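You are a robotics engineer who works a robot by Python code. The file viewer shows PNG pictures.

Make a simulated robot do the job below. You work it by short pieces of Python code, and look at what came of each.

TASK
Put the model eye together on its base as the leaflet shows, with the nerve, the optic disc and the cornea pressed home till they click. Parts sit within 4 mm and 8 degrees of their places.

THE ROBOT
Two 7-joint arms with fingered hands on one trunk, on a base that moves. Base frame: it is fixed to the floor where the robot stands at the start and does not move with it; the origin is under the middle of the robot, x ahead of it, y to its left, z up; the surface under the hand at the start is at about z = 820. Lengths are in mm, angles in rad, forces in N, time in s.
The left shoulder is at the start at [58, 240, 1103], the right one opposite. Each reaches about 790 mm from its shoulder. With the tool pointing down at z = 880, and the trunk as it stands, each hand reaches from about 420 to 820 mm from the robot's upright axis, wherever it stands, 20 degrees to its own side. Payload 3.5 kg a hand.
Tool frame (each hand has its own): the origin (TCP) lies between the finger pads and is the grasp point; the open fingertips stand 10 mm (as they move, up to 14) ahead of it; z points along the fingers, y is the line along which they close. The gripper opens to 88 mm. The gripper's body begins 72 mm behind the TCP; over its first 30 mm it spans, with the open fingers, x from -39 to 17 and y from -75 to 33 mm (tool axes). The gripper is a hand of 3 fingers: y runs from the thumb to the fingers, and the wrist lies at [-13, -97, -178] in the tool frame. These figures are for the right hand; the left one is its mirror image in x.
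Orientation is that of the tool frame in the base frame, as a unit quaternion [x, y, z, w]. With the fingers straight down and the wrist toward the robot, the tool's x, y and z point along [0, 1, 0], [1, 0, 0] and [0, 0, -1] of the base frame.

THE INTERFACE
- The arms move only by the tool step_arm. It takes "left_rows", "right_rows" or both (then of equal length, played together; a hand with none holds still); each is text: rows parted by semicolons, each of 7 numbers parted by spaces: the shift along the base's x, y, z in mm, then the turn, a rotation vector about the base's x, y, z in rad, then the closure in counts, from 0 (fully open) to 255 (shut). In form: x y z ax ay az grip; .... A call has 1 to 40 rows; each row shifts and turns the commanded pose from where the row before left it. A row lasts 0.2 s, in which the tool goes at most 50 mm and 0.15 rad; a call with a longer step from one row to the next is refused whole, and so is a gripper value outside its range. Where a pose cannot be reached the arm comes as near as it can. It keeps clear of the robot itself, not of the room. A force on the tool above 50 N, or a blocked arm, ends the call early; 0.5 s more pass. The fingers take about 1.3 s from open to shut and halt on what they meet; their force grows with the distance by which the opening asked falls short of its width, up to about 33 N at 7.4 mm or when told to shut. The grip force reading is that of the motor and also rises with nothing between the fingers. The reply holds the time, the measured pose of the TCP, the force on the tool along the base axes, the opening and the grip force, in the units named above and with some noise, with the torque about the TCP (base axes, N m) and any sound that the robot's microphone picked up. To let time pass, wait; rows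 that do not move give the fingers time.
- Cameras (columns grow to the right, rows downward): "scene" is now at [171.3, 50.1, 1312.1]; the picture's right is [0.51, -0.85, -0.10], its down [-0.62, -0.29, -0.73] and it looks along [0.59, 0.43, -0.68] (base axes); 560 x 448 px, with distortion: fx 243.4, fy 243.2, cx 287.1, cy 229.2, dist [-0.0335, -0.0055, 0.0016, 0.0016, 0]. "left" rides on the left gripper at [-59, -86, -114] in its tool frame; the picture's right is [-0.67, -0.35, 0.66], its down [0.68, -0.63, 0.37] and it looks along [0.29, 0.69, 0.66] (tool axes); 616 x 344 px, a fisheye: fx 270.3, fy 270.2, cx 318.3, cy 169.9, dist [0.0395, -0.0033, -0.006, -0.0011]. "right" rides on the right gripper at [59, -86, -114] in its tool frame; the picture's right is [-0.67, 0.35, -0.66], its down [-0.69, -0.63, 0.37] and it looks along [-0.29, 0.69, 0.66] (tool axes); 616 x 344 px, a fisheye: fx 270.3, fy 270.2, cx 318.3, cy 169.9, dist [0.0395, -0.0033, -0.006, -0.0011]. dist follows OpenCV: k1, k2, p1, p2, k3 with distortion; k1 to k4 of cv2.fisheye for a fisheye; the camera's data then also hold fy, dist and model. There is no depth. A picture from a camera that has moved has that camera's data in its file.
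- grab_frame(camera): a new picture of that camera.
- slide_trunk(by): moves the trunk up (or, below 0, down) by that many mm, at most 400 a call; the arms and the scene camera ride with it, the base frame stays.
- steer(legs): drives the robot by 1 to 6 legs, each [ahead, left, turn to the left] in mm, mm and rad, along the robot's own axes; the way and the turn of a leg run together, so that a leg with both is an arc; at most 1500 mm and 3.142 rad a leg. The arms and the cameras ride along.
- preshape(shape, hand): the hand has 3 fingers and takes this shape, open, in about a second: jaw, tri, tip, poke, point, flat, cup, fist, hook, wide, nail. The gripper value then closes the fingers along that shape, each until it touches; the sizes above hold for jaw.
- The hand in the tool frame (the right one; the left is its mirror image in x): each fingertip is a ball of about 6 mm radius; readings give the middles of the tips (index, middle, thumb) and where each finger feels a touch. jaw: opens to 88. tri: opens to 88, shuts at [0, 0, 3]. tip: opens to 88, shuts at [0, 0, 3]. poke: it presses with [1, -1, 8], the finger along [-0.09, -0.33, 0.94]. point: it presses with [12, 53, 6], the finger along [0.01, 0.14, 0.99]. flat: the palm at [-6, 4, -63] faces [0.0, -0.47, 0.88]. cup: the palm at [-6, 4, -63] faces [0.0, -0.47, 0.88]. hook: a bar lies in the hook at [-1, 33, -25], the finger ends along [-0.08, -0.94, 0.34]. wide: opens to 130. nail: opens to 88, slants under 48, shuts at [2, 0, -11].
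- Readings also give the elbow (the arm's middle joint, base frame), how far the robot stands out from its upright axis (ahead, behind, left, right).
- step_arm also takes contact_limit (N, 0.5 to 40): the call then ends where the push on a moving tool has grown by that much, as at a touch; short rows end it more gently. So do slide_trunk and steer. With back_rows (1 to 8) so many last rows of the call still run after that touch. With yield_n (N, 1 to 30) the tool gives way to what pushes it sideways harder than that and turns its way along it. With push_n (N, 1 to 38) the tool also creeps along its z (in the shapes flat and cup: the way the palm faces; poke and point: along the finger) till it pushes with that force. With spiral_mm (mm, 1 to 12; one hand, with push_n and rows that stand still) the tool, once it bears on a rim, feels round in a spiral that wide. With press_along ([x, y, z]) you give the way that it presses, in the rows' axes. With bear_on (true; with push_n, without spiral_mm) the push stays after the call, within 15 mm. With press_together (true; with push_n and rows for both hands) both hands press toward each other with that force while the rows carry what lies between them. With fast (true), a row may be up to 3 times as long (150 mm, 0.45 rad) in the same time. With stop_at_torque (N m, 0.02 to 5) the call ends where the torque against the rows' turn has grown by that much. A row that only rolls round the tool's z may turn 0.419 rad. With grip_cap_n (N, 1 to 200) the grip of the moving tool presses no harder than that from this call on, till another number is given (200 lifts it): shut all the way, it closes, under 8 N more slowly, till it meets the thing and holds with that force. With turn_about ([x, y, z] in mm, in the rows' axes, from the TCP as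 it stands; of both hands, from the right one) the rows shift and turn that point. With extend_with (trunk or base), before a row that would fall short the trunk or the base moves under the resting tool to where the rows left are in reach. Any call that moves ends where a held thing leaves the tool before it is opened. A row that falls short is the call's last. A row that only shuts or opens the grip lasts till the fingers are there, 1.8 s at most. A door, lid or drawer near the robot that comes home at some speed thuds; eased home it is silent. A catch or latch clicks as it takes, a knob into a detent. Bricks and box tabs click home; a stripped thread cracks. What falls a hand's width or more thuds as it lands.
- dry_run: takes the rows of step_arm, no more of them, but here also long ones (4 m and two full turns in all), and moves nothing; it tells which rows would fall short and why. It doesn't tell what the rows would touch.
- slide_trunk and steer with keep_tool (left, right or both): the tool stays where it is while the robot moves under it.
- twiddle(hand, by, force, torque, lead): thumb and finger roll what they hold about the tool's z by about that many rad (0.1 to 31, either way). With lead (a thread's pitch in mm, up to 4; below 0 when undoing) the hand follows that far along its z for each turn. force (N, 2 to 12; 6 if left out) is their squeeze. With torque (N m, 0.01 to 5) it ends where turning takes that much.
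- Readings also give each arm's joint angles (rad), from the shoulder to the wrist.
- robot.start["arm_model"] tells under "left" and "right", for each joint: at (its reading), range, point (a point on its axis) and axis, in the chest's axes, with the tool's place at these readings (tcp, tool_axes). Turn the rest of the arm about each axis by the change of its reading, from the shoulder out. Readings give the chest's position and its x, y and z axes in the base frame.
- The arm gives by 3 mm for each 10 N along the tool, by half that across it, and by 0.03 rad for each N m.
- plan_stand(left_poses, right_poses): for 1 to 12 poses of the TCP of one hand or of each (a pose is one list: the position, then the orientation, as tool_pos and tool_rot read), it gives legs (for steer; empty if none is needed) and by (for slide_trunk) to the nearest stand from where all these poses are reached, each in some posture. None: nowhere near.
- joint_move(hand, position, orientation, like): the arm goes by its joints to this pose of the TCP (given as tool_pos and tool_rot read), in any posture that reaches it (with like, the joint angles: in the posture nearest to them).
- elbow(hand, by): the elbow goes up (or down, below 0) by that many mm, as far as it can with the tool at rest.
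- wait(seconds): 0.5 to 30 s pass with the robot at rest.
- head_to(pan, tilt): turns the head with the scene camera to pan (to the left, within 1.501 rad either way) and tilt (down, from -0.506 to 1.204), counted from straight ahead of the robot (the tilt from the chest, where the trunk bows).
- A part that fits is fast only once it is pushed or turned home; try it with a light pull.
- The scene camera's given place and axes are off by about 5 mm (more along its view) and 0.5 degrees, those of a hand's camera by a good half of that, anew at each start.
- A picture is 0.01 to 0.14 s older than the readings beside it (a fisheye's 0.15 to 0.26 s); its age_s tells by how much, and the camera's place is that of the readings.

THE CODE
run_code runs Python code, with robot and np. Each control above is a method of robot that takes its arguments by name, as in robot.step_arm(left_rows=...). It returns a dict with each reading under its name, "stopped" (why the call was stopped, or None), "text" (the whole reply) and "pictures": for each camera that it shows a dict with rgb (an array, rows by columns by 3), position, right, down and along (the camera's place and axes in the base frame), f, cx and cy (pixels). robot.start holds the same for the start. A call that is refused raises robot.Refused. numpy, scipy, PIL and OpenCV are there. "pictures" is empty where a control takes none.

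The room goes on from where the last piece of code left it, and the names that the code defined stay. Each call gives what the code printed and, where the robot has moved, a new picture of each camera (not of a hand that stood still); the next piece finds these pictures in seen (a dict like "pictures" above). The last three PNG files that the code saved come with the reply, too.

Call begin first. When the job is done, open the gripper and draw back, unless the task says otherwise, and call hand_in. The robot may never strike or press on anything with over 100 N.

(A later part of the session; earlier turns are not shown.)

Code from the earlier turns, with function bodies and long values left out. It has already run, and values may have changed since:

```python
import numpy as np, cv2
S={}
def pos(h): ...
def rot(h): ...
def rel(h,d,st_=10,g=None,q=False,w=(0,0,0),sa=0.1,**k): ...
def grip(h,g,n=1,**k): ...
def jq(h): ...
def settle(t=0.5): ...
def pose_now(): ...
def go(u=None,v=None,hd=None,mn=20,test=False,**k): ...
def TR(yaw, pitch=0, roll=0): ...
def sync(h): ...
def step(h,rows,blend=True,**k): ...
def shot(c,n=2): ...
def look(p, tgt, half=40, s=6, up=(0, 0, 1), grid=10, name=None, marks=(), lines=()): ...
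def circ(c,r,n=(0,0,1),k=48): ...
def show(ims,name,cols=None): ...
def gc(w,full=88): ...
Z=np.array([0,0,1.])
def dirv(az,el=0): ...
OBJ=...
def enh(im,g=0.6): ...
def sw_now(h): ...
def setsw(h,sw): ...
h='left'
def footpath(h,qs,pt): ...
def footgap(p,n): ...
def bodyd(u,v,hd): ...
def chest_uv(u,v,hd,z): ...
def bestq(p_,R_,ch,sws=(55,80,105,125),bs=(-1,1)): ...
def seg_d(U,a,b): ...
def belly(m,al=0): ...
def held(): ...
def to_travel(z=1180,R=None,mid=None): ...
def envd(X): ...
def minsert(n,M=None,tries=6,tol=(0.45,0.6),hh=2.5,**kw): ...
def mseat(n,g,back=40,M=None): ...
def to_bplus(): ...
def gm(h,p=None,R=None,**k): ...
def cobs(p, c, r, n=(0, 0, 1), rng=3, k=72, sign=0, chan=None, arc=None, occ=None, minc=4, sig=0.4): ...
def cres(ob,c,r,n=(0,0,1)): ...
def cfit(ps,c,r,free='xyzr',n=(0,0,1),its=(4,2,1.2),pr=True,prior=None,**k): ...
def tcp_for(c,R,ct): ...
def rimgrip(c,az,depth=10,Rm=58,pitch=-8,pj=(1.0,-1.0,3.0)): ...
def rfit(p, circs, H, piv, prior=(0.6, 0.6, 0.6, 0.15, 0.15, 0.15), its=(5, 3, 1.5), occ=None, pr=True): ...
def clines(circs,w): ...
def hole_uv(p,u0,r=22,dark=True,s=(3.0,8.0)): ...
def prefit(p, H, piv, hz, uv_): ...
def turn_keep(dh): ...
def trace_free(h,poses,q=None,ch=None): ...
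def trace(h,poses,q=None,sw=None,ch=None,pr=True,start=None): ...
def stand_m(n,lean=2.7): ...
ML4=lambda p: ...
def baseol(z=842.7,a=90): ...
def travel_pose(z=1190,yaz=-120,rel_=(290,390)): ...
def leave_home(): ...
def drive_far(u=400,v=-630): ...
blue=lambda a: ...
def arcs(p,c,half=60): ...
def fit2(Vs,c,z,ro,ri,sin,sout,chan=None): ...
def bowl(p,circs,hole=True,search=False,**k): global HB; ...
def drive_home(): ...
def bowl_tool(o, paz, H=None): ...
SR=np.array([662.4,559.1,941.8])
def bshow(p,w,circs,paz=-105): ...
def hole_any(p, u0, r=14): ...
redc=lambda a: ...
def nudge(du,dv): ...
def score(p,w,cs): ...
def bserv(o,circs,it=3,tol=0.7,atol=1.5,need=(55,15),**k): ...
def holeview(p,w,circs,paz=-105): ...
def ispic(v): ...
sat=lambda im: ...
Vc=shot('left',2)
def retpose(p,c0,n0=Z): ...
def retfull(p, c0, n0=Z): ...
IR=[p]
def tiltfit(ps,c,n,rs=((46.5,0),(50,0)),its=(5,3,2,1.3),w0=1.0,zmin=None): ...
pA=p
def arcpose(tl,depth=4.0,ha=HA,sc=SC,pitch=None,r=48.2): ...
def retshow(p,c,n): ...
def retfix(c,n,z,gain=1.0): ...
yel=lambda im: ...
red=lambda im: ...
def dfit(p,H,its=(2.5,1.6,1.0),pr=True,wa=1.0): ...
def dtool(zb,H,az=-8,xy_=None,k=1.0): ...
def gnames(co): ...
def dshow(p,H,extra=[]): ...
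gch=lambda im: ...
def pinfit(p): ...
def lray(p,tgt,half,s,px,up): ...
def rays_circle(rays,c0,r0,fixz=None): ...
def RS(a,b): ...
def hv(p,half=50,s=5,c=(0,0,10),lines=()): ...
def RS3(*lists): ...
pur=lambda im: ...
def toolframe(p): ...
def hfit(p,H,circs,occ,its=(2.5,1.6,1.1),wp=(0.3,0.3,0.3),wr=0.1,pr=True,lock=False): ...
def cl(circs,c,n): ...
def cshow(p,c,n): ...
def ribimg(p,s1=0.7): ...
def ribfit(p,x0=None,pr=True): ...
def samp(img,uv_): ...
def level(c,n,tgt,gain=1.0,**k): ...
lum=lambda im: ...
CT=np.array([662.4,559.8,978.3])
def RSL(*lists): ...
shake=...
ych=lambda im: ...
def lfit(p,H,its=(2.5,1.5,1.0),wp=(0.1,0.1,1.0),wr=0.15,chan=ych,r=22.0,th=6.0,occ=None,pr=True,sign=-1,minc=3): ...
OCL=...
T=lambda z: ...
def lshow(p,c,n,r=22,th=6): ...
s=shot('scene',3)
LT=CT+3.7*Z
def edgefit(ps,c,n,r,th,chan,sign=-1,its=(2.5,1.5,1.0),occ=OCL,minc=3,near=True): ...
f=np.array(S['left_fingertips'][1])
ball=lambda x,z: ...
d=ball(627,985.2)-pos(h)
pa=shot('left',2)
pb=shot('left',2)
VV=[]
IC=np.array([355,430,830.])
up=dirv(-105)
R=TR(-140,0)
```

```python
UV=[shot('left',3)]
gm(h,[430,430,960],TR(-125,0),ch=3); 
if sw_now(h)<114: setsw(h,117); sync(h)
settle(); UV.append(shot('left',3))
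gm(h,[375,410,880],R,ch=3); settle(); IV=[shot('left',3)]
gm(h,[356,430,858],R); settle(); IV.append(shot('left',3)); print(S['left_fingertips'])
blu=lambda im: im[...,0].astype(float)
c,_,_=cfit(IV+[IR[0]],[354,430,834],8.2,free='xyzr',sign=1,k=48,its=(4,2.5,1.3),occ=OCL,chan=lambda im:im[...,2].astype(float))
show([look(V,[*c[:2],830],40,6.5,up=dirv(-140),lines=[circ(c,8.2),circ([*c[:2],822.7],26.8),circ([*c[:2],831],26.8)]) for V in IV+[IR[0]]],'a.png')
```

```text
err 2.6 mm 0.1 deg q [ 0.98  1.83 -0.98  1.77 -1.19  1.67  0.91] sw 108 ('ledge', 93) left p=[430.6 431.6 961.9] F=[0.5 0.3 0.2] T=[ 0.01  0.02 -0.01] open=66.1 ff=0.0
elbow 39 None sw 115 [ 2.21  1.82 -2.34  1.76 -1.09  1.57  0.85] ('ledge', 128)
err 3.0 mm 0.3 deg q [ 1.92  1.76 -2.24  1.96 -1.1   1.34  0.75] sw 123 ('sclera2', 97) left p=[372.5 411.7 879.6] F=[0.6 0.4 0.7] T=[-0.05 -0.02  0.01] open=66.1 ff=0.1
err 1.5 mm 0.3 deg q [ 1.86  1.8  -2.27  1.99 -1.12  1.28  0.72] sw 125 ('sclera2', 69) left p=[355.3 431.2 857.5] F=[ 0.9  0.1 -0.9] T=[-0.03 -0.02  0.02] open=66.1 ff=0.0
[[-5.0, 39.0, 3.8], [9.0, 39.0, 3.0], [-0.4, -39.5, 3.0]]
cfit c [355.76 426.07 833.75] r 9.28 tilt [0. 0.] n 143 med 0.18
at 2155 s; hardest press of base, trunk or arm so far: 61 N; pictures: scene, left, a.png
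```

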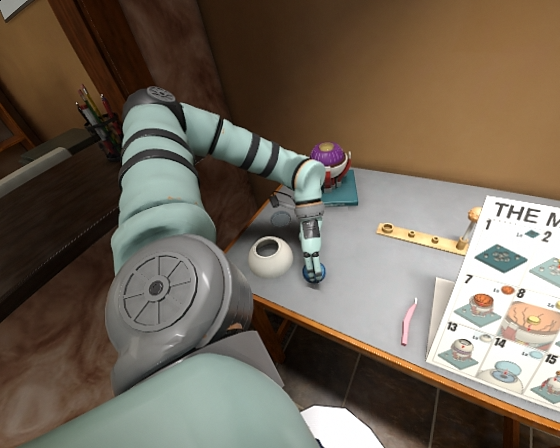

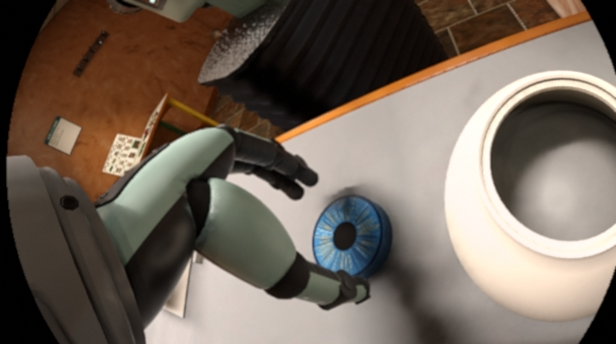

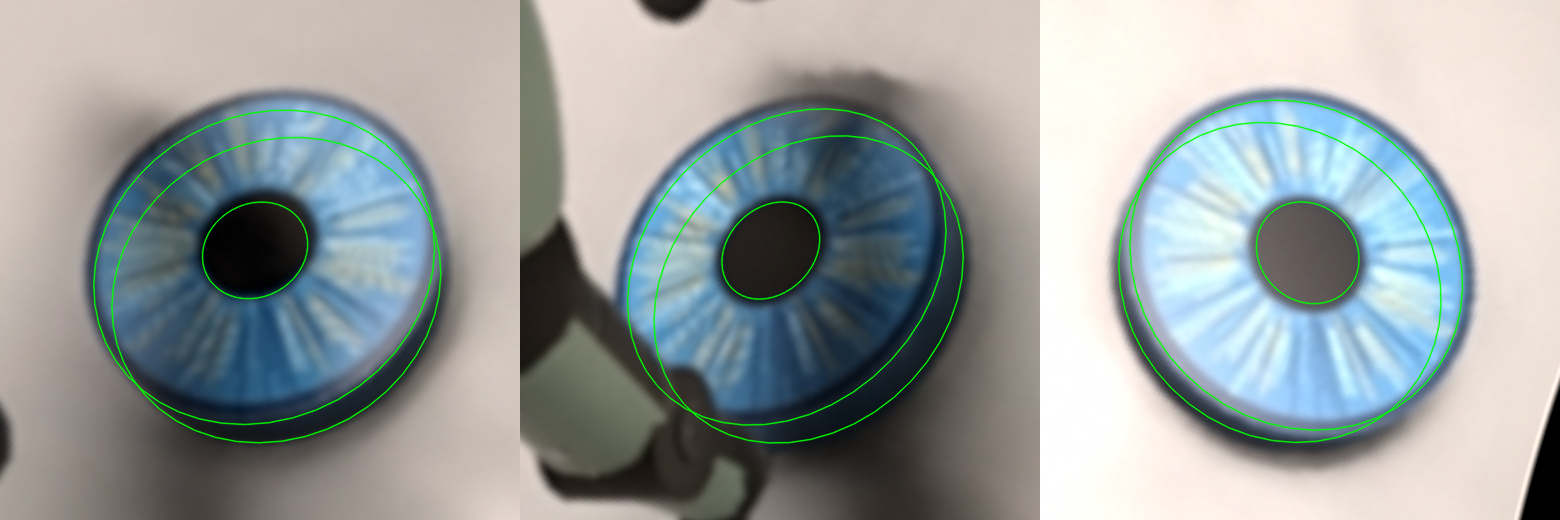

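```python
IC=np.array([355.7,425.8,833.8]); grip(h,gc(68),2)
t=np.array([*IC[:2],829.2])-R@np.array([1.7,0.0,3.0]); gm(h,t+12*Z,R); settle(); d=t-pos(h); rel(h,d*np.array([0.8,0.8,1]),st_=3,contact_limit=3.5); settle(); print(pos(h)-t)
grip(h,255,5,grip_cap_n=6); settle(); print(S['left_touch'],S['left_fingertips'],S['left_mean force'],pos(h))
pI0=shot('left',3); zI0=pos(h)[2]
rel(h,(0,0,9),st_=3); settle(1); p1=shot('left',2); print(S['left_touch'],S['left_mean force'],S['left_opening'])
r=step(h,shake)
settle(8); print(S['left_touch'],S['left_fingertips'],S['left_mean force'],S['left_opening']); p=shot('left',2)
show([hv(V,40,6,(0,0,2)) for V in (pI0,p1,p)],'a.png')
```

```text
left p=[355.4 431.  857.7] F=[ 0.1 -0.8  0.9] T=[ 0.   -0.01 -0.01] open=68.0 ff=0.0
err 1.5 mm 0.3 deg q [ 1.82  1.76 -2.27  1.99 -1.09  1.22  0.72] sw 128 ('sclera2', 56) left p=[353.2 427.  843.8] F=[-0.5  0.1 -0.3] T=[ 0.02  0.01 -0.01] open=68.1 ff=0.0
left p=[356.4 427.9 831.3] F=[ 0.  -0.2 -0.4] T=[0.   0.01 0.01] open=68.1 ff=0.1
[ 1.59  0.7  -0.7 ]
left p=[356.2 427.8 831.5] F=[ 0.6 -0.4 -0.3] T=[-0.02  0.    0.03] open=50.4 ff=5.6
[[-6.0, 26.9, 3.0], [8.2, 27.2, 3.2], [-0.3, -28.4, 0.9]] [[-5.1, 30.8, 2.7], [10.9, 31.2, 3.6], [0.3, -31.5, 3.8]] [0.2, 0.03, 0.01] [356.2 427.8 831.5]
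left p=[356.7 428.7 841.4] F=[-0.6 -0.1 -0.1] T=[-0.01  0.01 -0.01] open=50.4 ff=6.4
[[-4.0, 26.3, 3.2], [8.1, 25.9, 2.7], [-0.4, -28.1, 1.4]] [0.12, 0.14, -0.33] 48.9
[[-4.7, 27.1, 3.0], [7.9, 26.6, 2.4], [-0.5, -27.8, 1.1]] [[-5.7, 30.5, 2.5], [9.6, 30.0, 2.5], [-1.1, -31.8, 1.5]] [-0.07, -0.01, -0.24] 48.9
at 2174 s; hardest press of base, trunk or arm so far: 61 N; pictures: scene, left, a.png
```

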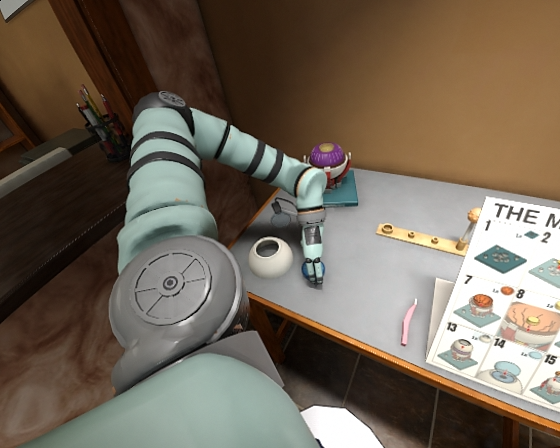

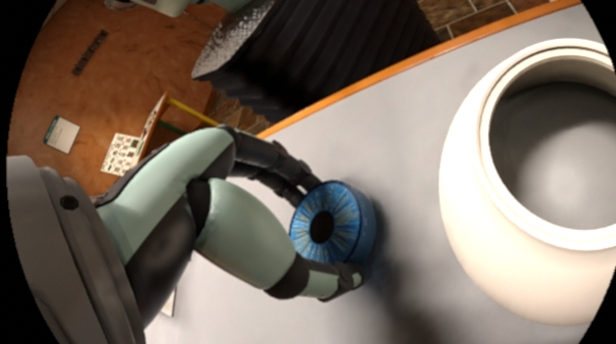

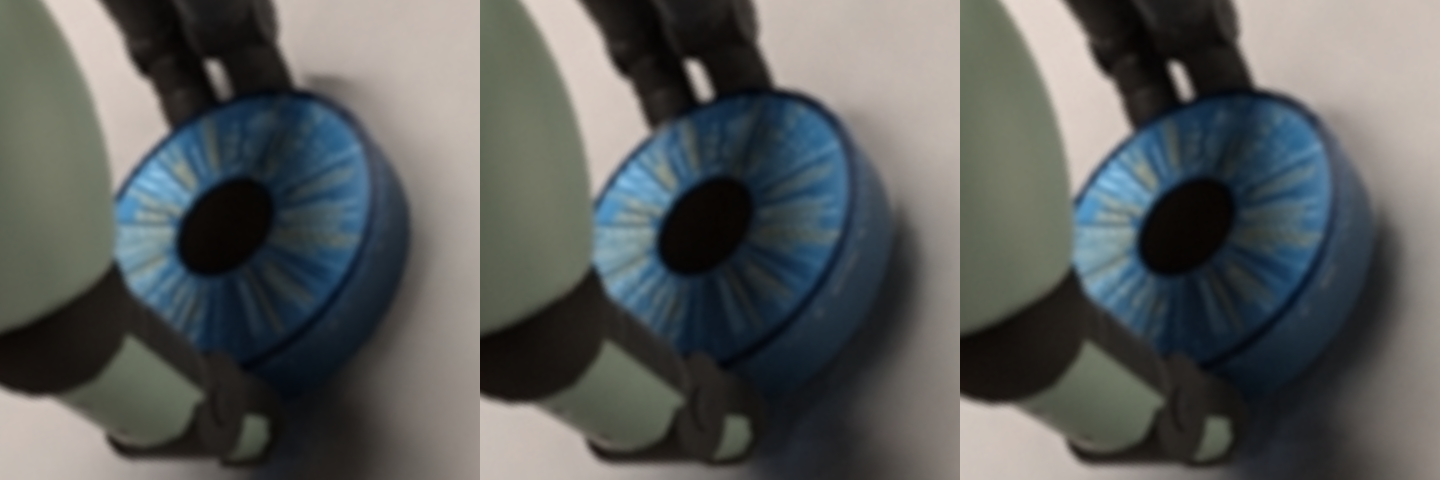

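```python
bch=lambda im: im[...,2].astype(float)
T0,Rt=toolframe(pI0); c0=np.array([356.5,426,833.8])
cp,rp,_=cfit([pI0],c0,9.3,free='xyr',sign=1,k=48,its=(3,2,1.3),chan=bch); cb,rb,_=cfit([pI0],cp,26.0,free='xyr',sign=-1,k=90,its=(1.5,1.0),chan=bch,occ=OCL)
IRS=[(0,rp,dict(k=48,sign=1,chan=bch)),(0,rb,dict(k=90,sign=-1,chan=bch))]; HI0=(Rt.T@(cp-T0),Rt.T@Z); print(HI0,Rt.T@(cb-T0))
HI,c,n=hfit(p,HI0,IRS,OCL,its=(1.5,1.0),wp=(0.1,0.1,1.0))
gm(h,pos(h)+np.array([5,0,50]),ch=4,q=True); setsw(h,116); sync(h)
gm(h,[450,440,970],TR(-115,0),ch=4,q=True); 
if sw_now(h)>110: setsw(h,106); sync(h)
gm(h,[520,480,1030],TR(-90,0),ch=4); go(u=36,v=198,mn=14); sync(h); held()
R=TR(-80,0); T=lambda z: np.array([*CT[:2],z])-R@HI0[0]
CT=np.array([662.7,560.0,978.4])
gm(h,T(1025),R,ch=3); gm(h,T(1005),R,contact_limit=4); settle()
p=shot('left',3); HI,c,n=hfit(p,HI,IRS,OCL,its=(2,1.5,1.0),wp=(0.1,0.1,1.0))
ct,_,_=cfit([p],CT,35.3,free='xy',sign=0,k=90,its=(1.5,1.0),minc=1.0,occ=OCL,arc=[(100,260)])
cs,_,_=cfit([p],SR,60,free='xy',sign=-1,k=120,its=(2.5,1.3),occ=OCL,minc=2); lshow(p,c,n,27.7,11.1)
```

```text
cfit c [356.19 426.12 833.8 ] r 9.23 tilt [0. 0.] n 48 med 0.10
cfit c [355.41 426.36 833.8 ] r 24.87 tilt [0. 0.] n 54 med 0.10
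(array([ 0.66,  0.57, -2.47]), array([ 0.,  0., -1.])) [-0.03  1.02 -2.47]
part [356.98 430.03 845.64] tilt [ 0.39 -2.2 ] n [48, 53] med [0.11, 0.11] hand [-1.25 -1.55 -5.25] [2.03 1.41]
elbow -29 None sw 108 [ 0.8   1.85 -0.78  1.71 -1.15  1.64  1.03] ('ledge', 88)
err 1.6 mm 0.3 deg q [ 0.9   1.82 -0.72  1.42 -1.2   1.69  1.31] sw 100 ('ledge', 92) left p=[ 519.6  480.3 1031.5] F=[-1.   0.   0.1] T=[0.   0.03 0.02] open=48.8 ff=6.5
way [ 36.   198.   -30.08] {'col': 23}
at [ 35.6  196.75 -30.25]
touch [[-3.7, 27.6, 2.6], [7.9, 25.4, 2.4], [-1.0, -28.0, 1.1]] open 48.8
err 1.8 mm 0.3 deg q [ 1.17  1.55 -0.84  0.78 -1.58  2.01  1.05] sw 87 ('bwall', 102) left p=[ 661.5  560.9 1024.2] F=[-0.1  0.  -0.7] T=[-0.01 -0.01  0.  ] open=48.8 ff=6.4
err 1.4 mm 0.2 deg q [ 1.1   1.55 -0.82  0.81 -1.53  1.94  1.07] sw 89 ('eye', 89) left p=[ 662.6  560.7 1003.7] F=[-0.3 -0.2  0.3] T=[-0.01  0.   -0.02] open=48.8 ff=5.9
part [ 660.35  561.46 1008.29] tilt [ 0.96 -1.08] n [48, 54] med [0.2, 0.1] hand [-2.08 -1.63 -5.76] [0.94 1.36]
cfit c [663.22 559.73 978.4 ] r 35.30 tilt [0. 0.] n 30 med 0.16
cfit c [663.1  558.66 941.8 ] r 60.00 tilt [0. 0.] n 81 med 0.11
at 2188 s; hardest press of base, trunk or arm so far: 61 N; pictures: scene, right, left, a.png
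```

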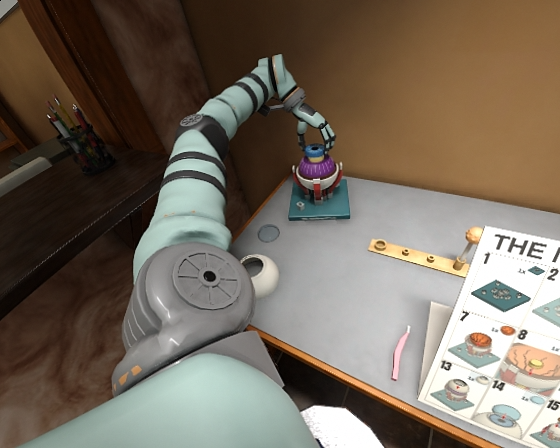

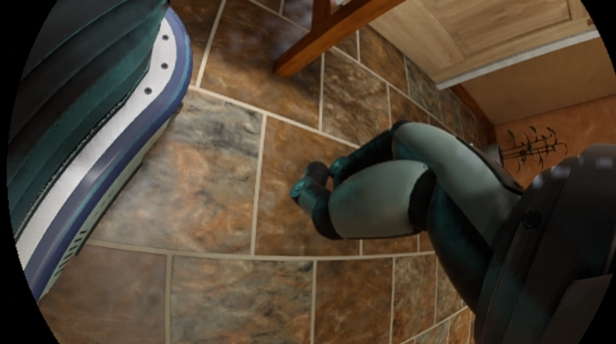

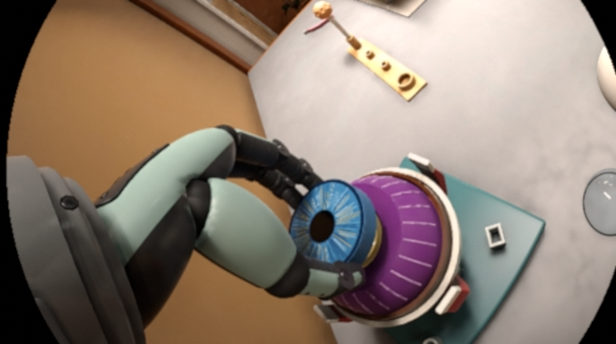

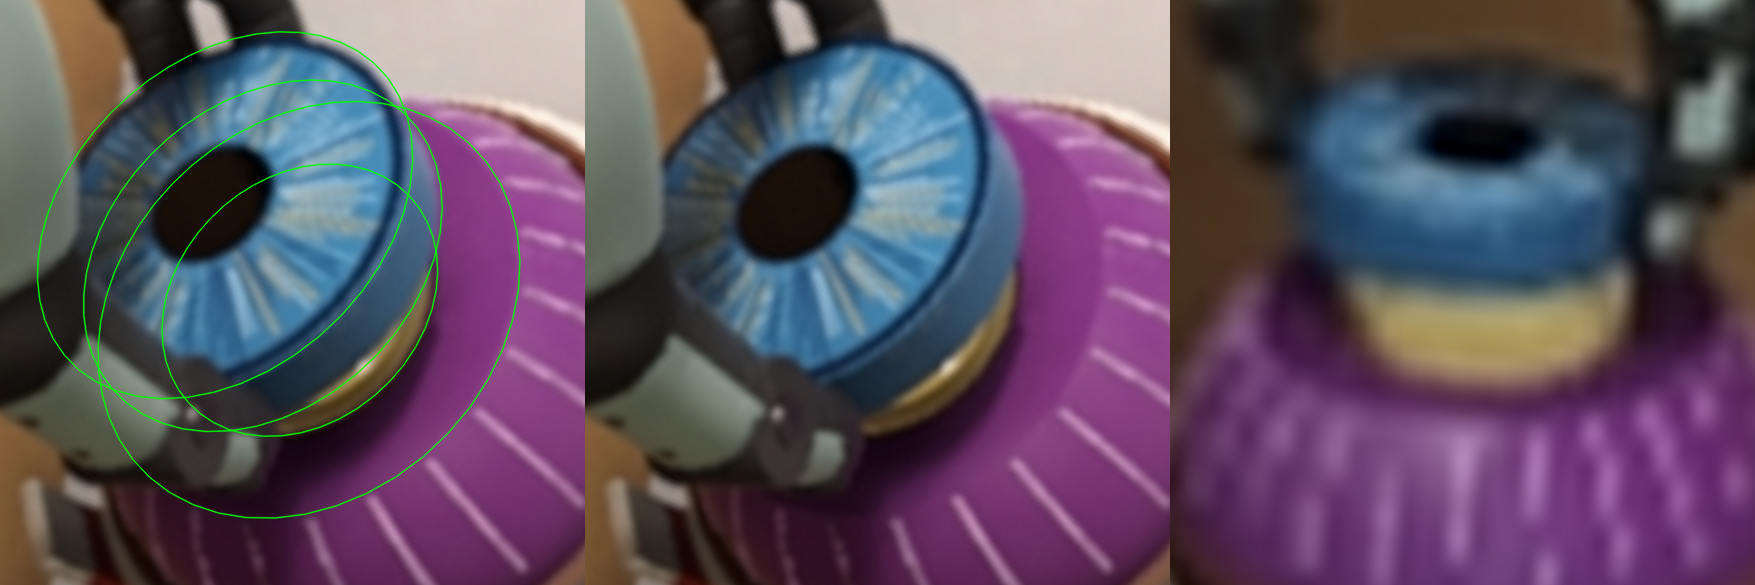

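```python
def irfit(p):
    H,c,n=hfit(p,(HI0[0]+[0,0,0.3],HI0[1]),IRS,OCL,its=(2,1.5,1.0),wp=(0.05,0.05,30.0),wr=0.3)
    ct,_,_=cfit([p],CT,35.3,free='xy',sign=0,k=90,its=(1.5,1.0),minc=1.0,occ=OCL,arc=[(100,260)])
    cs,_,_=cfit([p],SR,60,free='xy',sign=-1,k=120,its=(2.5,1.3),occ=OCL,minc=2)
    tgt=(ct[:2]+cs[:2]+np.array([0,0.9]))/2+np.array([0.15,0.1]); print('off',c[:2]-tgt); return c,n,tgt
c,n,tgt=irfit(p)
rel(h,(*(tgt-c[:2]),-9),st_=3,contact_limit=3.5); settle()
p=shot('left',3); c,n,tgt=irfit(p); lshow(p,c,n,27.5,11.1)
```

```text
part [ 662.54  559.09 1004.71] tilt [-0.4   0.69] n [48, 54] med [0.31, 0.31] hand [-0.35  1.07 -2.17] [-0.09 -0.62]
cfit c [663.22 559.73 978.4 ] r 35.30 tilt [0. 0.] n 30 med 0.16
cfit c [663.1  558.66 941.8 ] r 60.00 tilt [0. 0.] n 81 med 0.11
off [-0.77 -0.65]
left p=[662.3 561.2 994.4] F=[-0.5 -0.1  0.2] T=[-0.01 -0.04  0.01] open=50.0 ff=5.9
part [662.39 559.5  996.8 ] tilt [1.35 0.24] n [48, 54] med [0.31, 0.29] hand [ 0.02  1.3  -2.17] [1.54 0.12]
cfit c [663.19 559.51 978.4 ] r 35.30 tilt [0. 0.] n 35 med 0.12
cfit c [662.99 558.64 941.8 ] r 60.00 tilt [0. 0.] n 77 med 0.12
off [-0.84 -0.13]
at 2190 s; hardest press of base, trunk or arm so far: 61 N; pictures: scene, left, a.png
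```

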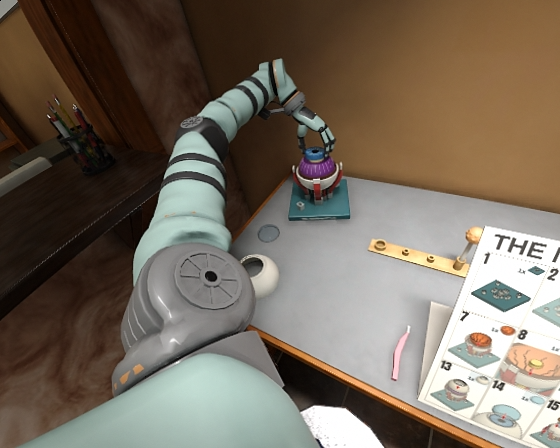

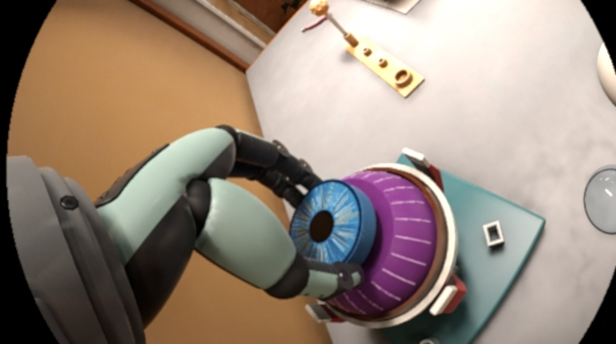

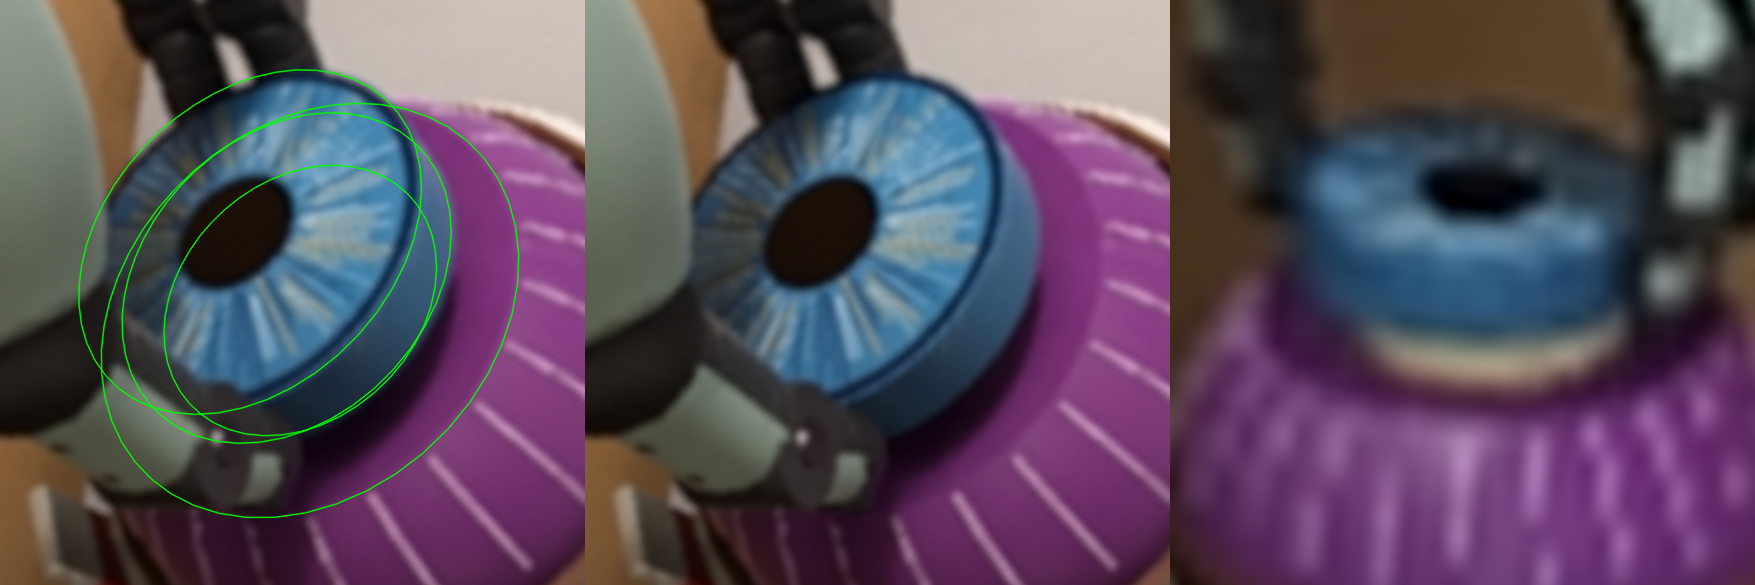

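```python
rel(h,(0.8,-0.5,-3),st_=1.5,contact_limit=3.5,q=True)
for i in range(7):
    r=rel(h,(0,0,-1.2),st_=1.2,q=True); settle(); F=S['left_mean force']; print(pos(h),F)
    if F[2]>0.8: break
print(S['left_touch'])
p=shot('left',3); c,n,tgt=irfit(p); lshow(p,c,n,27.5,11.1)
```

```text
[663.3 559.4 990.4] [-0.07, 0.14, -0.03]
[663.3 560.4 989.9] [0.03, 0.12, -0.42]
[662.9 559.7 987.5] [0.33, 0.02, 0.11]
[664.7 559.9 987.4] [-0.23, 0.07, 0.15]
[663.3 561.2 986.8] [0.45, 0.08, 0.71]
[663.5 560.  986.4] [-0.25, 0.05, 1.78]
[[-5.0, 26.1, 2.6], [6.6, 25.9, 1.9], [0.1, -28.1, 0.8]]
part [663.49 558.53 988.9 ] tilt [-0.84  1.84] n [48, 53] med [0.39, 0.33] hand [ 0.38  1.37 -2.17] [-0.24 -1.76]
cfit c [663.34 558.95 978.4 ] r 35.30 tilt [0. 0.] n 35 med 0.07
cfit c [663.1  558.47 941.8 ] r 60.00 tilt [0. 0.] n 79 med 0.23
off [ 0.12 -0.73]
at 2198 s; hardest press of base, trunk or arm so far: 61 N; pictures: scene, left, a.png
```

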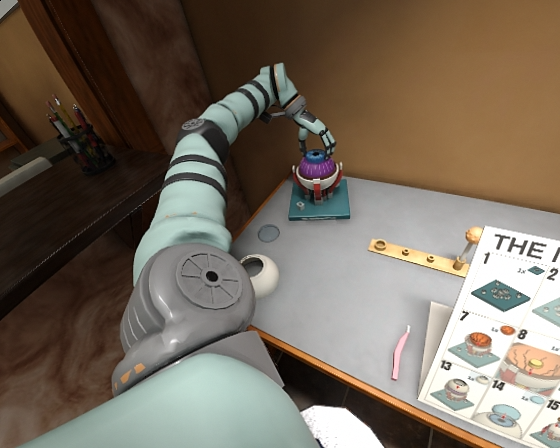

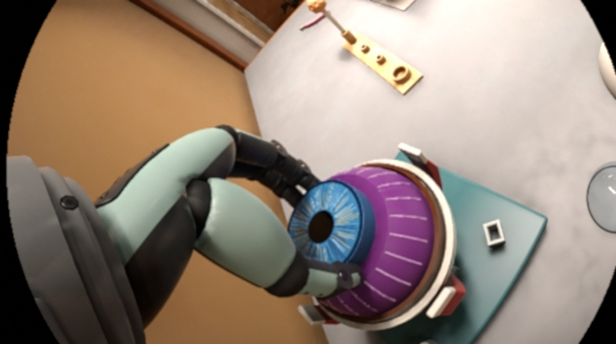

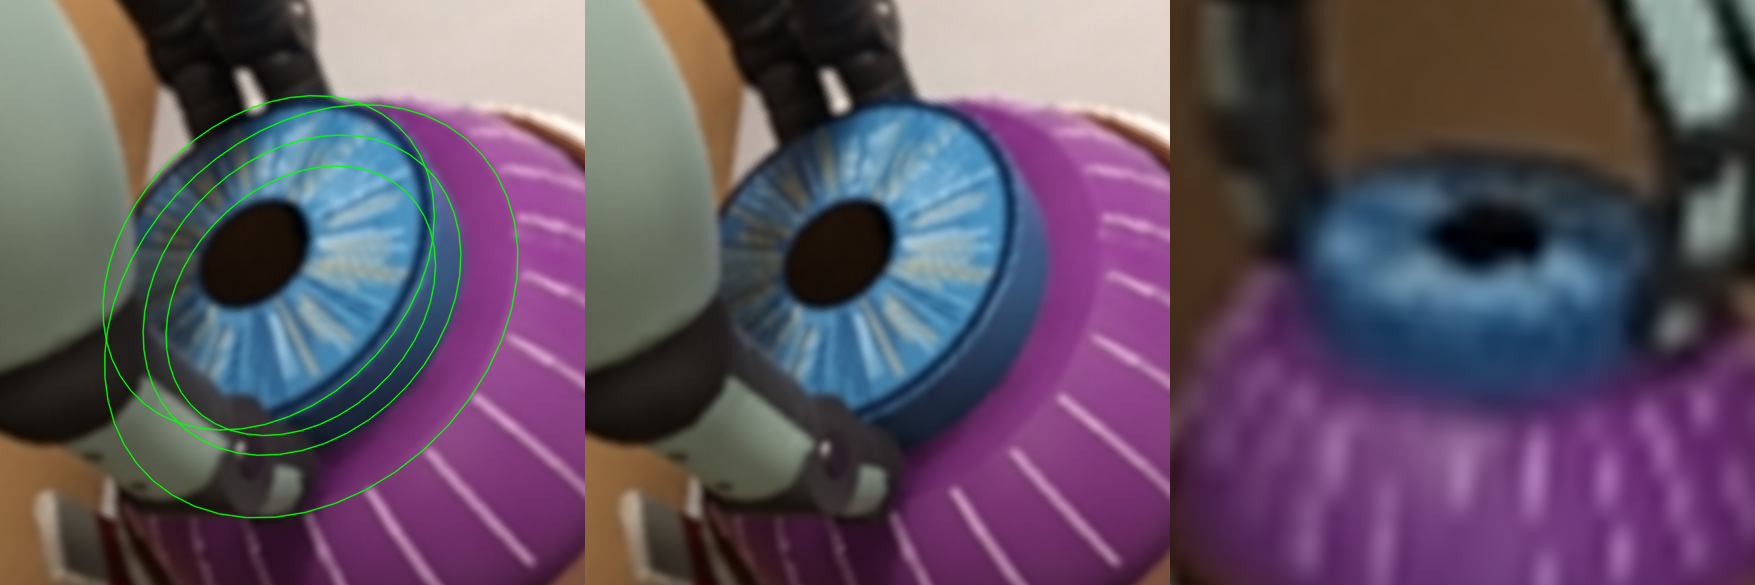

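```python
rel(h,(0,0,0.9),q=True); grip(h,gc(60),2); grip(h,gc(66),1,grip_cap_n=200)
rel(h,(0,0,22),st_=8,contact_limit=4)
VV=[]
for t,az in (([690,555,1025],-80),([700,590,1015],-62),([660,510,1020],-98)):
    gm(h,t,TR(az,0),q=True); settle(); VV.append(shot('left',3))
ci,ri,_=cfit(VV,[663,559.5,989.5],9.25,free='xyzr',sign=1,k=48,its=(3,2,1.3),chan=bch,occ=OCL)
ct,_,nt=cfit(VV,CT,35.3,free='xyz',sign=0,k=90,its=(1.5,1.0),minc=1.0,occ=OCL)
cs,_,_=cfit(VV,SR,60,free='xyz',sign=-1,k=120,its=(2.5,1.3),occ=OCL,minc=2)
L=[circ(ci,ri),circ(ci,27.3),circ([*ci[:2],ct[2]],27.5),circ(ct,35.3)]
show([look(V,CT,45,6,up=dirv(-80),lines=L) for V in VV],'a.png')
```

```text
left p=[664.1 560.1 986.4] F=[ 0.   0.8 -0.1] T=[-0.01  0.02  0.01] open=60.2 ff=0.1
left p=[664.1 560.  986.4] F=[ 0.5 -0.3  1.2] T=[-0.01  0.    0.01] open=66.1 ff=0.0
left p=[ 663.8  559.7 1006.8] F=[-0.4 -0.1  0.6] T=[ 0.05  0.02 -0.01] open=66.2 ff=0.1
cfit c [663.26 558.93 989.55] r 9.27 tilt [0. 0.] n 136 med 0.10
cfit c [662.92 559.29 978.71] r 35.30 tilt [0. 0.] n 166 med 0.17
cfit c [663.13 558.81 944.45] r 60.00 tilt [0. 0.] n 242 med 0.25
at 2210 s; hardest press of base, trunk or arm so far: 61 N; pictures: scene, left, a.png
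```

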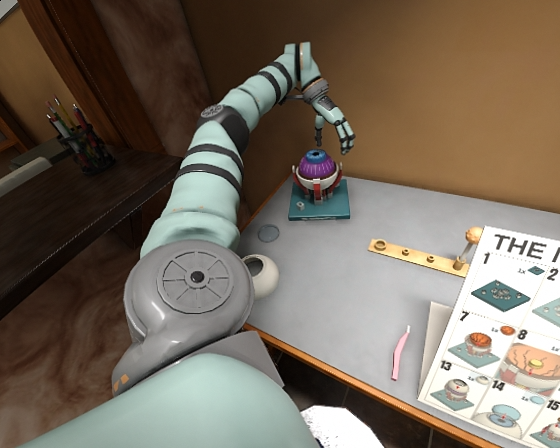

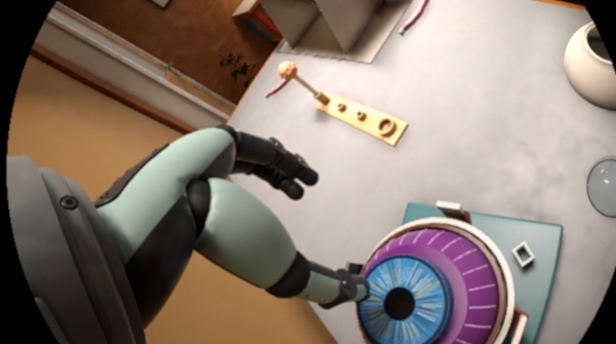

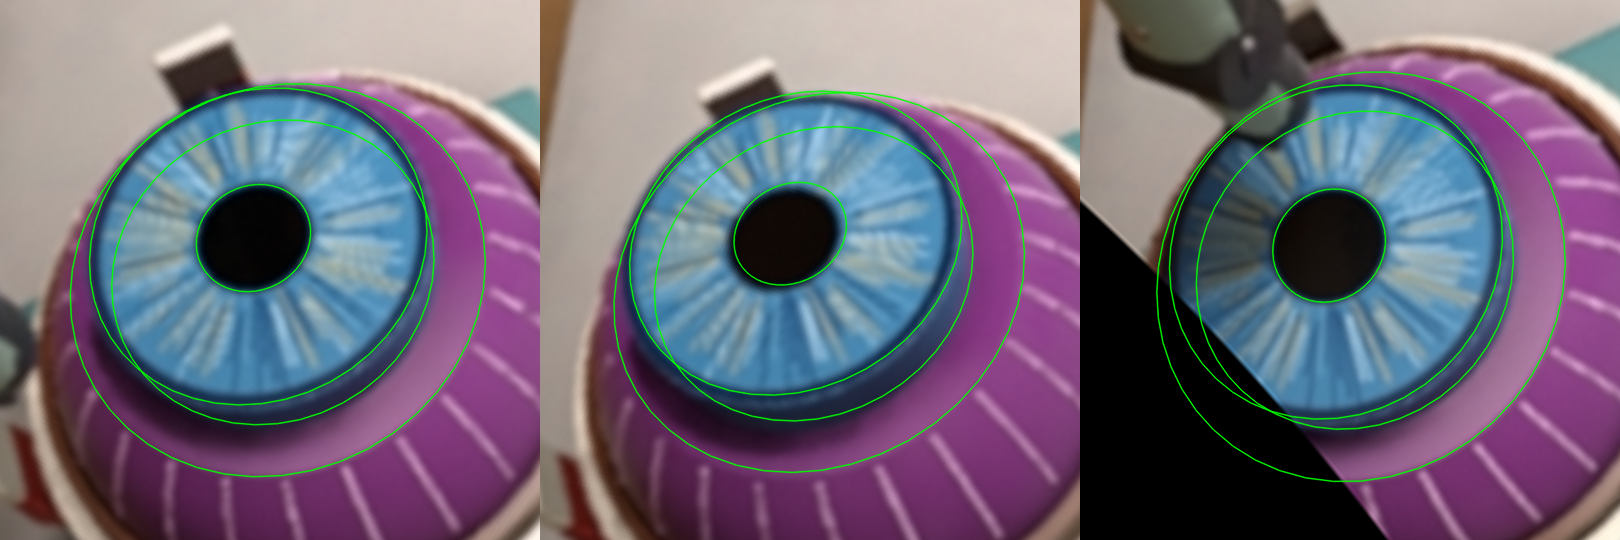

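```python
OBJ['eye']=([662.7,559.3],60,991)
UC=np.array([335,540,855.]); up=dirv(-140); PV=[UV[0],UV[1],IV[0],pI0]
show([look(V,UC,72,3.2,up=up) for V in PV],'a.png',cols=4)
show([enh(look(V,UC+20*Z,45,9,up=up),1.0) for V in (IV[0],pI0)],'b.png')
```

```text
at 2210 s; hardest press of base, trunk or arm so far: 61 N; pictures: a.png, b.png
```

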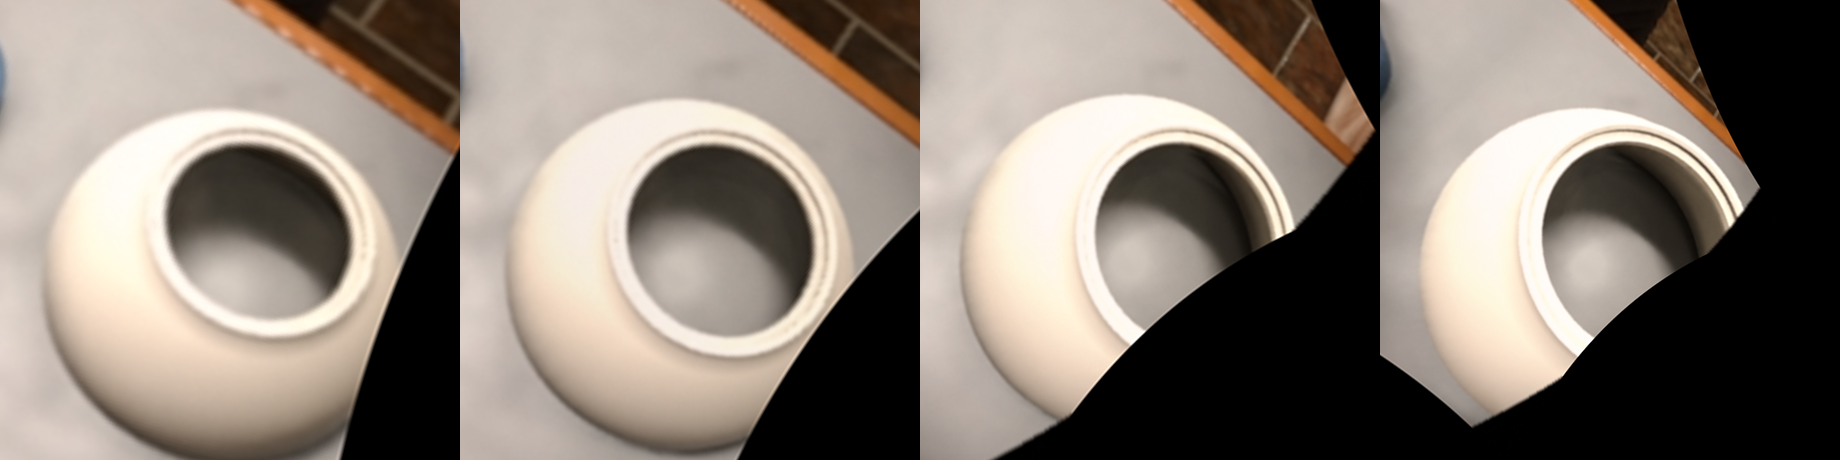

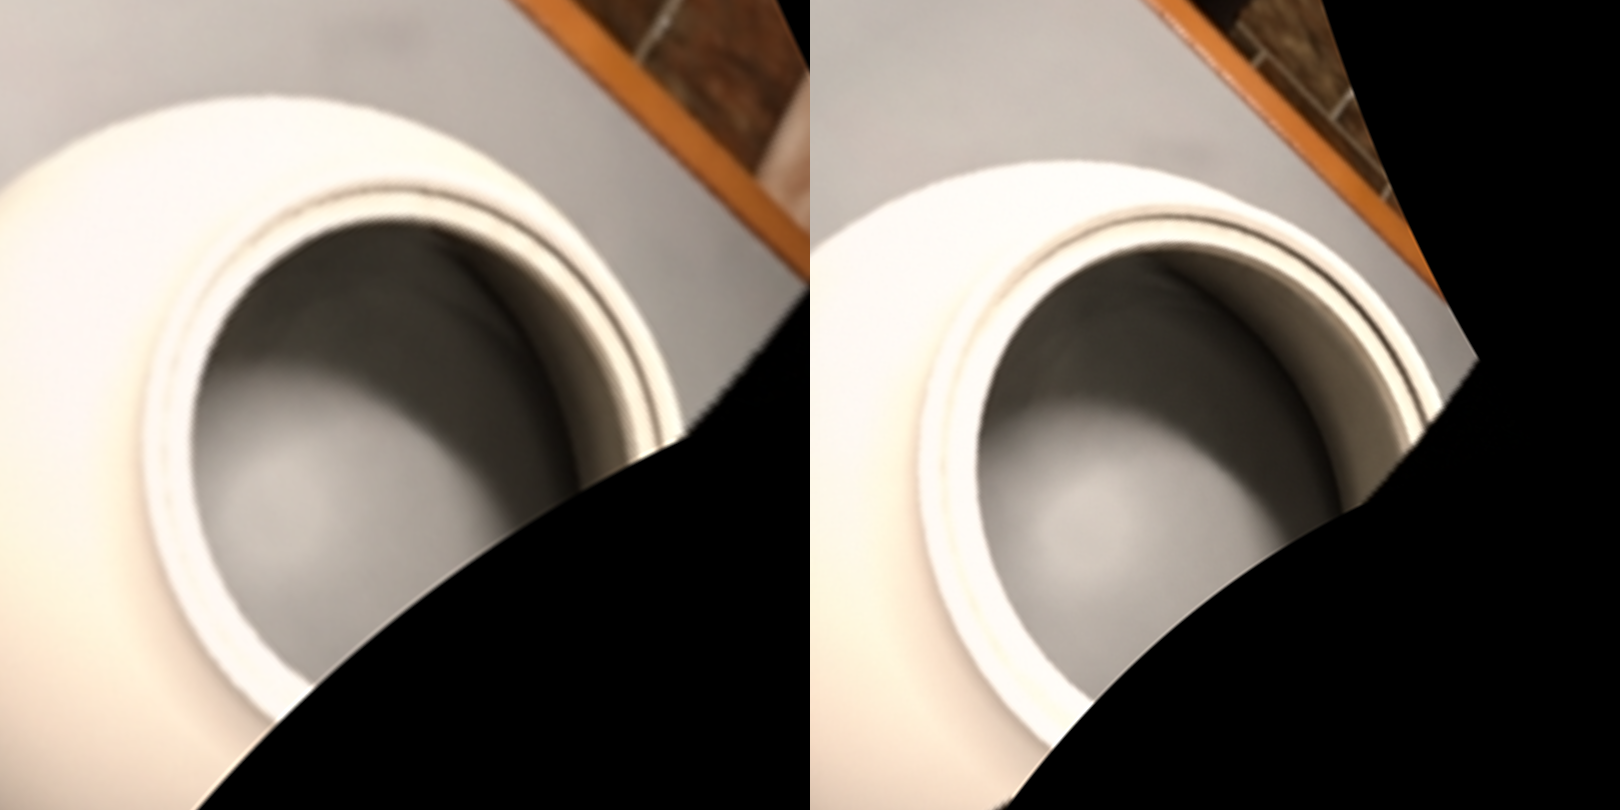

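```python
def RSU(*lists): return [lray(PV[i],UC,72,3.2,(q[0]-460*i,q[1]),up) for i,l_ in enumerate(lists) for q in l_]
def RSB(*lists): return [lray((IV[0],pI0)[i],UC+20*Z,45,9,(q[0]-810*i,q[1]),up) for i,l_ in enumerate(lists) for q in l_]
hc_,hr=rays_circle(RSU([(166,215),(350,245),(240,144),(275,320)],[(627,235),(813,250),(710,144),(725,338)])+RSB([(191,450),(400,219),(628,440),(250,625)],[(977,470),(1170,243),(1400,440),(1040,645)]),[335,540,873],28)
hc_,hr,_=cfit(PV,hc_,hr,free='xyzr',sign=1,k=90,its=(2,1.2))
oc,orr=rays_circle(RSU([(150,215),(280,337),(190,295)],[(608,240),(735,357),(650,320)])+RSB([(141,440),(200,640),(682,420)],[(920,470),(985,670),(1440,400)]),[335,540,876],34)
gc_,gr=rays_circle(RSB([(400,187),(660,440),(540,228),(280,220)],[(1170,215),(1425,420),(1310,262),(1050,245)]),[335,540,876],31,fixz=hc_[2]+1.5)
bc,br,_=cfit(PV[:2],[*hc_[:2],824],60,free='xyr',sign=0,k=120,its=(2,1.2),minc=2)
L=[circ(hc_,hr),circ(oc,orr),circ(bc,br)]
show([look(V,UC,72,3.2,up=up,lines=L) for V in PV]+[look(shot('scene',3),UC,72,3.2)],'a.png',cols=3)
```

```text
circle [335.27 547.81 868.94  29.15] rms 0.65
cfit c [336.04 547.79 870.34] r 29.10 tilt [0. 0.] n 277 med 0.17
circle [335.07 548.27 872.44  35.18] rms 0.75
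circle [335.41 547.63 871.84  32.33] rms 1.06
cfit c [335.77 548.36 824.  ] r 60.46 tilt [0. 0.] n 128 med 0.36
at 2211 s; hardest press of base, trunk or arm so far: 61 N; pictures: scene, a.png
```

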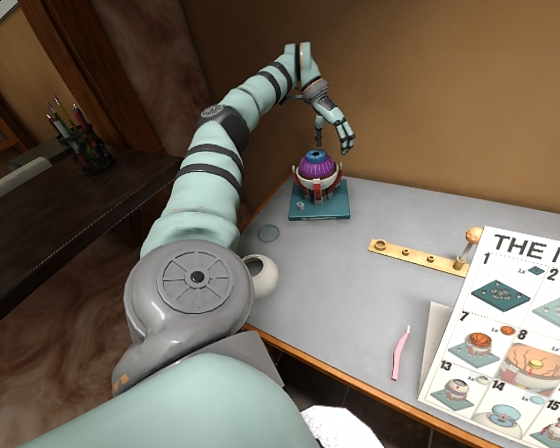

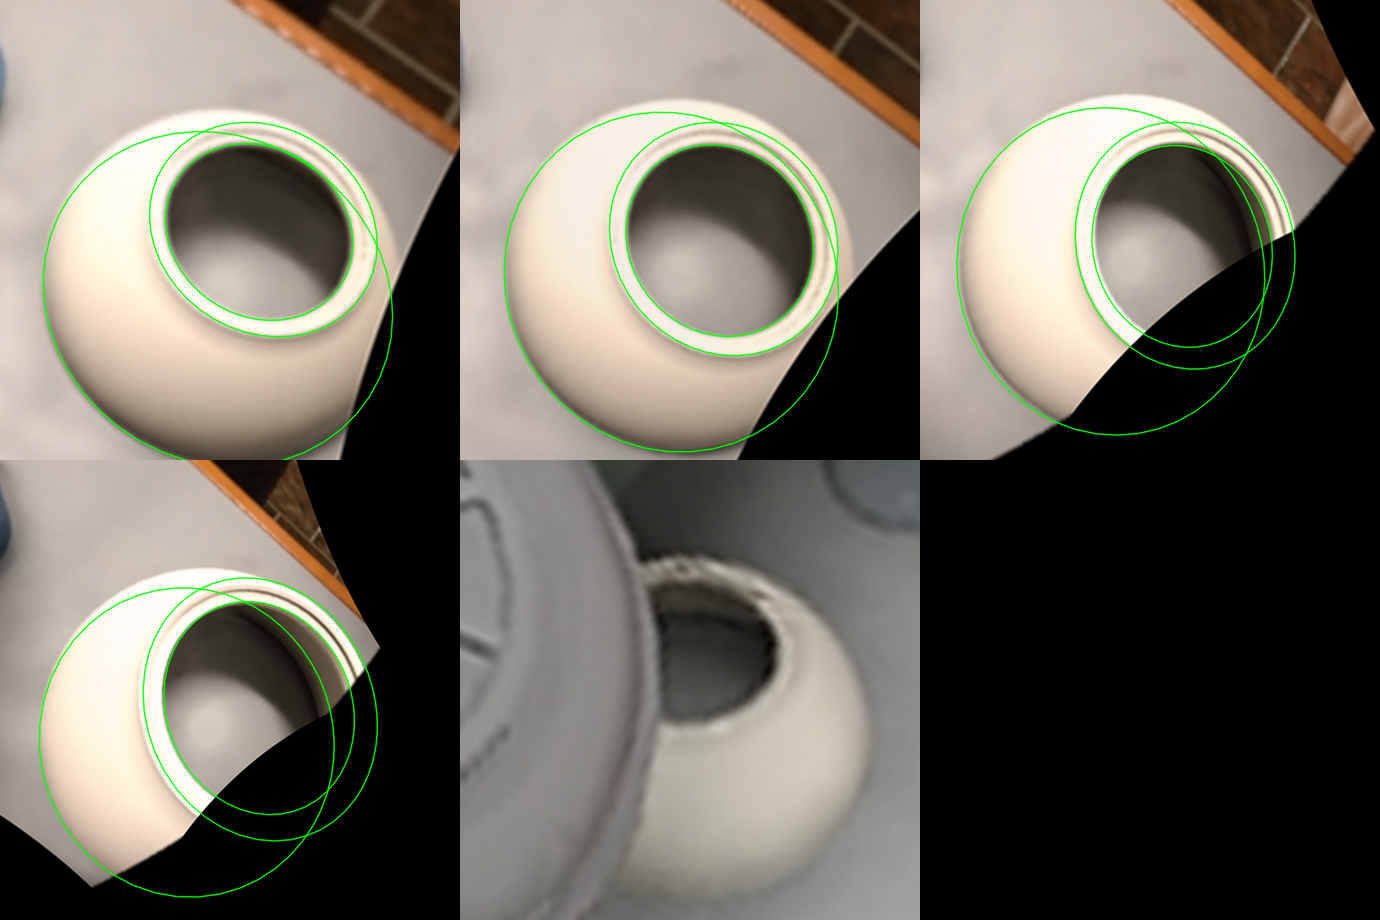

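```python
UC=np.array([335.8,548.0,822.7]); OBJ['sclera2']=([335.8,548],60,874)
gm(h,[600,490,1035],TR(-100,0),ch=3); 
if sw_now(h)<100: setsw(h,104); sync(h)
go(u=-50,v=198,mn=12); sync(h); print(pos(h),jq(h),sw_now(h))
for az,pt,t in ((-150,25,[400,400,860]),(-160,30,[380,400,860]),(-140,30,[420,420,860]),(-170,35,[360,400,870])):
    R=TR(az,pt); cam=np.array(t)+R@np.array([-59,-86,-114]); al=R@np.array([0.29,0.69,0.66]); v=UC+50*Z-cam
    print(az,pt,cam,'dist %.0f elev %.0f off-axis %.0f'%(np.linalg.norm(v),np.degrees(np.arcsin(-v[2]/np.linalg.norm(v))),np.degrees(np.arccos(al@v/np.linalg.norm(v)))),bestq(np.array(t,float),R,None,sws=(100,115,125),bs=(1,)))
for az,pt,t in ((-150,25,[450,500,860]),(-170,25,[440,480,860]),(-170,35,[450,480,870])):
    R=TR(az,pt); cam=np.array(t)+R@np.array([-59,-86,-114]); al=R@np.array([0.29,0.69,0.66]); v=UC+50*Z-cam
    print(az,pt,cam,'dist %.0f elev %.0f off-axis %.0f'%(np.linalg.norm(v),np.degrees(np.arcsin(-v[2]/np.linalg.norm(v))),np.degrees(np.arccos(al@v/np.linalg.norm(v)))),bestq(np.array(t,float),R,None,sws=(100,115,125),bs=(1,)))
```

```text
err 0.8 mm 0.4 deg q [ 1.06  1.7  -0.79  1.25 -1.42  1.97  1.06] sw 93 ('ledge', 94) left p=[ 599.3  490.3 1035. ] F=[0.2 0.5 0.1] T=[-0.02  0.01  0.  ] open=66.0 ff=0.1
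elbow 32 None sw 102 [ 1.47  1.74 -1.33  1.26 -1.25  1.87  1.03] ('eye', 114)
way [-50.   198.   -30.25] {'col': 24}
at [-50.28 195.97 -29.97]
[ 514.6  479.4 1034.1] [ 1.47  1.74 -1.33  1.26 -1.25  1.87  1.03] 102.21937012455963
-150 25 [479.72 514.16 926.97] dist 157 elev 20 off-axis 57 (22, 125, array([ 1.35,  1.39, -1.75,  1.32, -1.13,  2.08,  0.06]), 0.78, ('m180', 22))
-160 30 [483.37 500.41 915.73] dist 161 elev 16 off-axis 54 (36, 100, array([ 0.9 ,  1.29, -1.02,  1.31, -1.77,  2.58, -0.11]), 0.28, ('m180', 36))
-140 30 [482.79 549.71 915.73] dist 153 elev 16 off-axis 55 (-16, 100, array([ 0.81,  1.3 , -0.92,  1.11, -1.56,  2.44,  0.07]), 0.42, ('m180', -16))
-170 35 [483.53 481.69 914.06] dist 167 elev 14 off-axis 51 (52, 125, array([ 1.38,  1.3 , -1.8 ,  1.36, -1.46,  2.46, -0.3 ]), 0.4, ('m180', 62))
-150 25 [529.72 614.16 926.97] dist 212 elev 15 off-axis 28 (-45, 125, array([ 1.19,  1.25, -1.61,  0.69, -2.11,  3.11, -1.03]), -0.25, ('eye', -45))
-170 25 [553.96 560.   926.97] dist 225 elev 14 off-axis 24 (-24, 125, array([ 1.31,  1.22, -1.71,  0.87, -2.22,  3.05, -1.1 ]), -0.18, ('eye', -24))
-170 35 [573.53 561.69 914.06] dist 242 elev 10 off-axis 24 (-999,)
at 2215 s; hardest press of base, trunk or arm so far: 61 N; pictures: scene, right, left
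```

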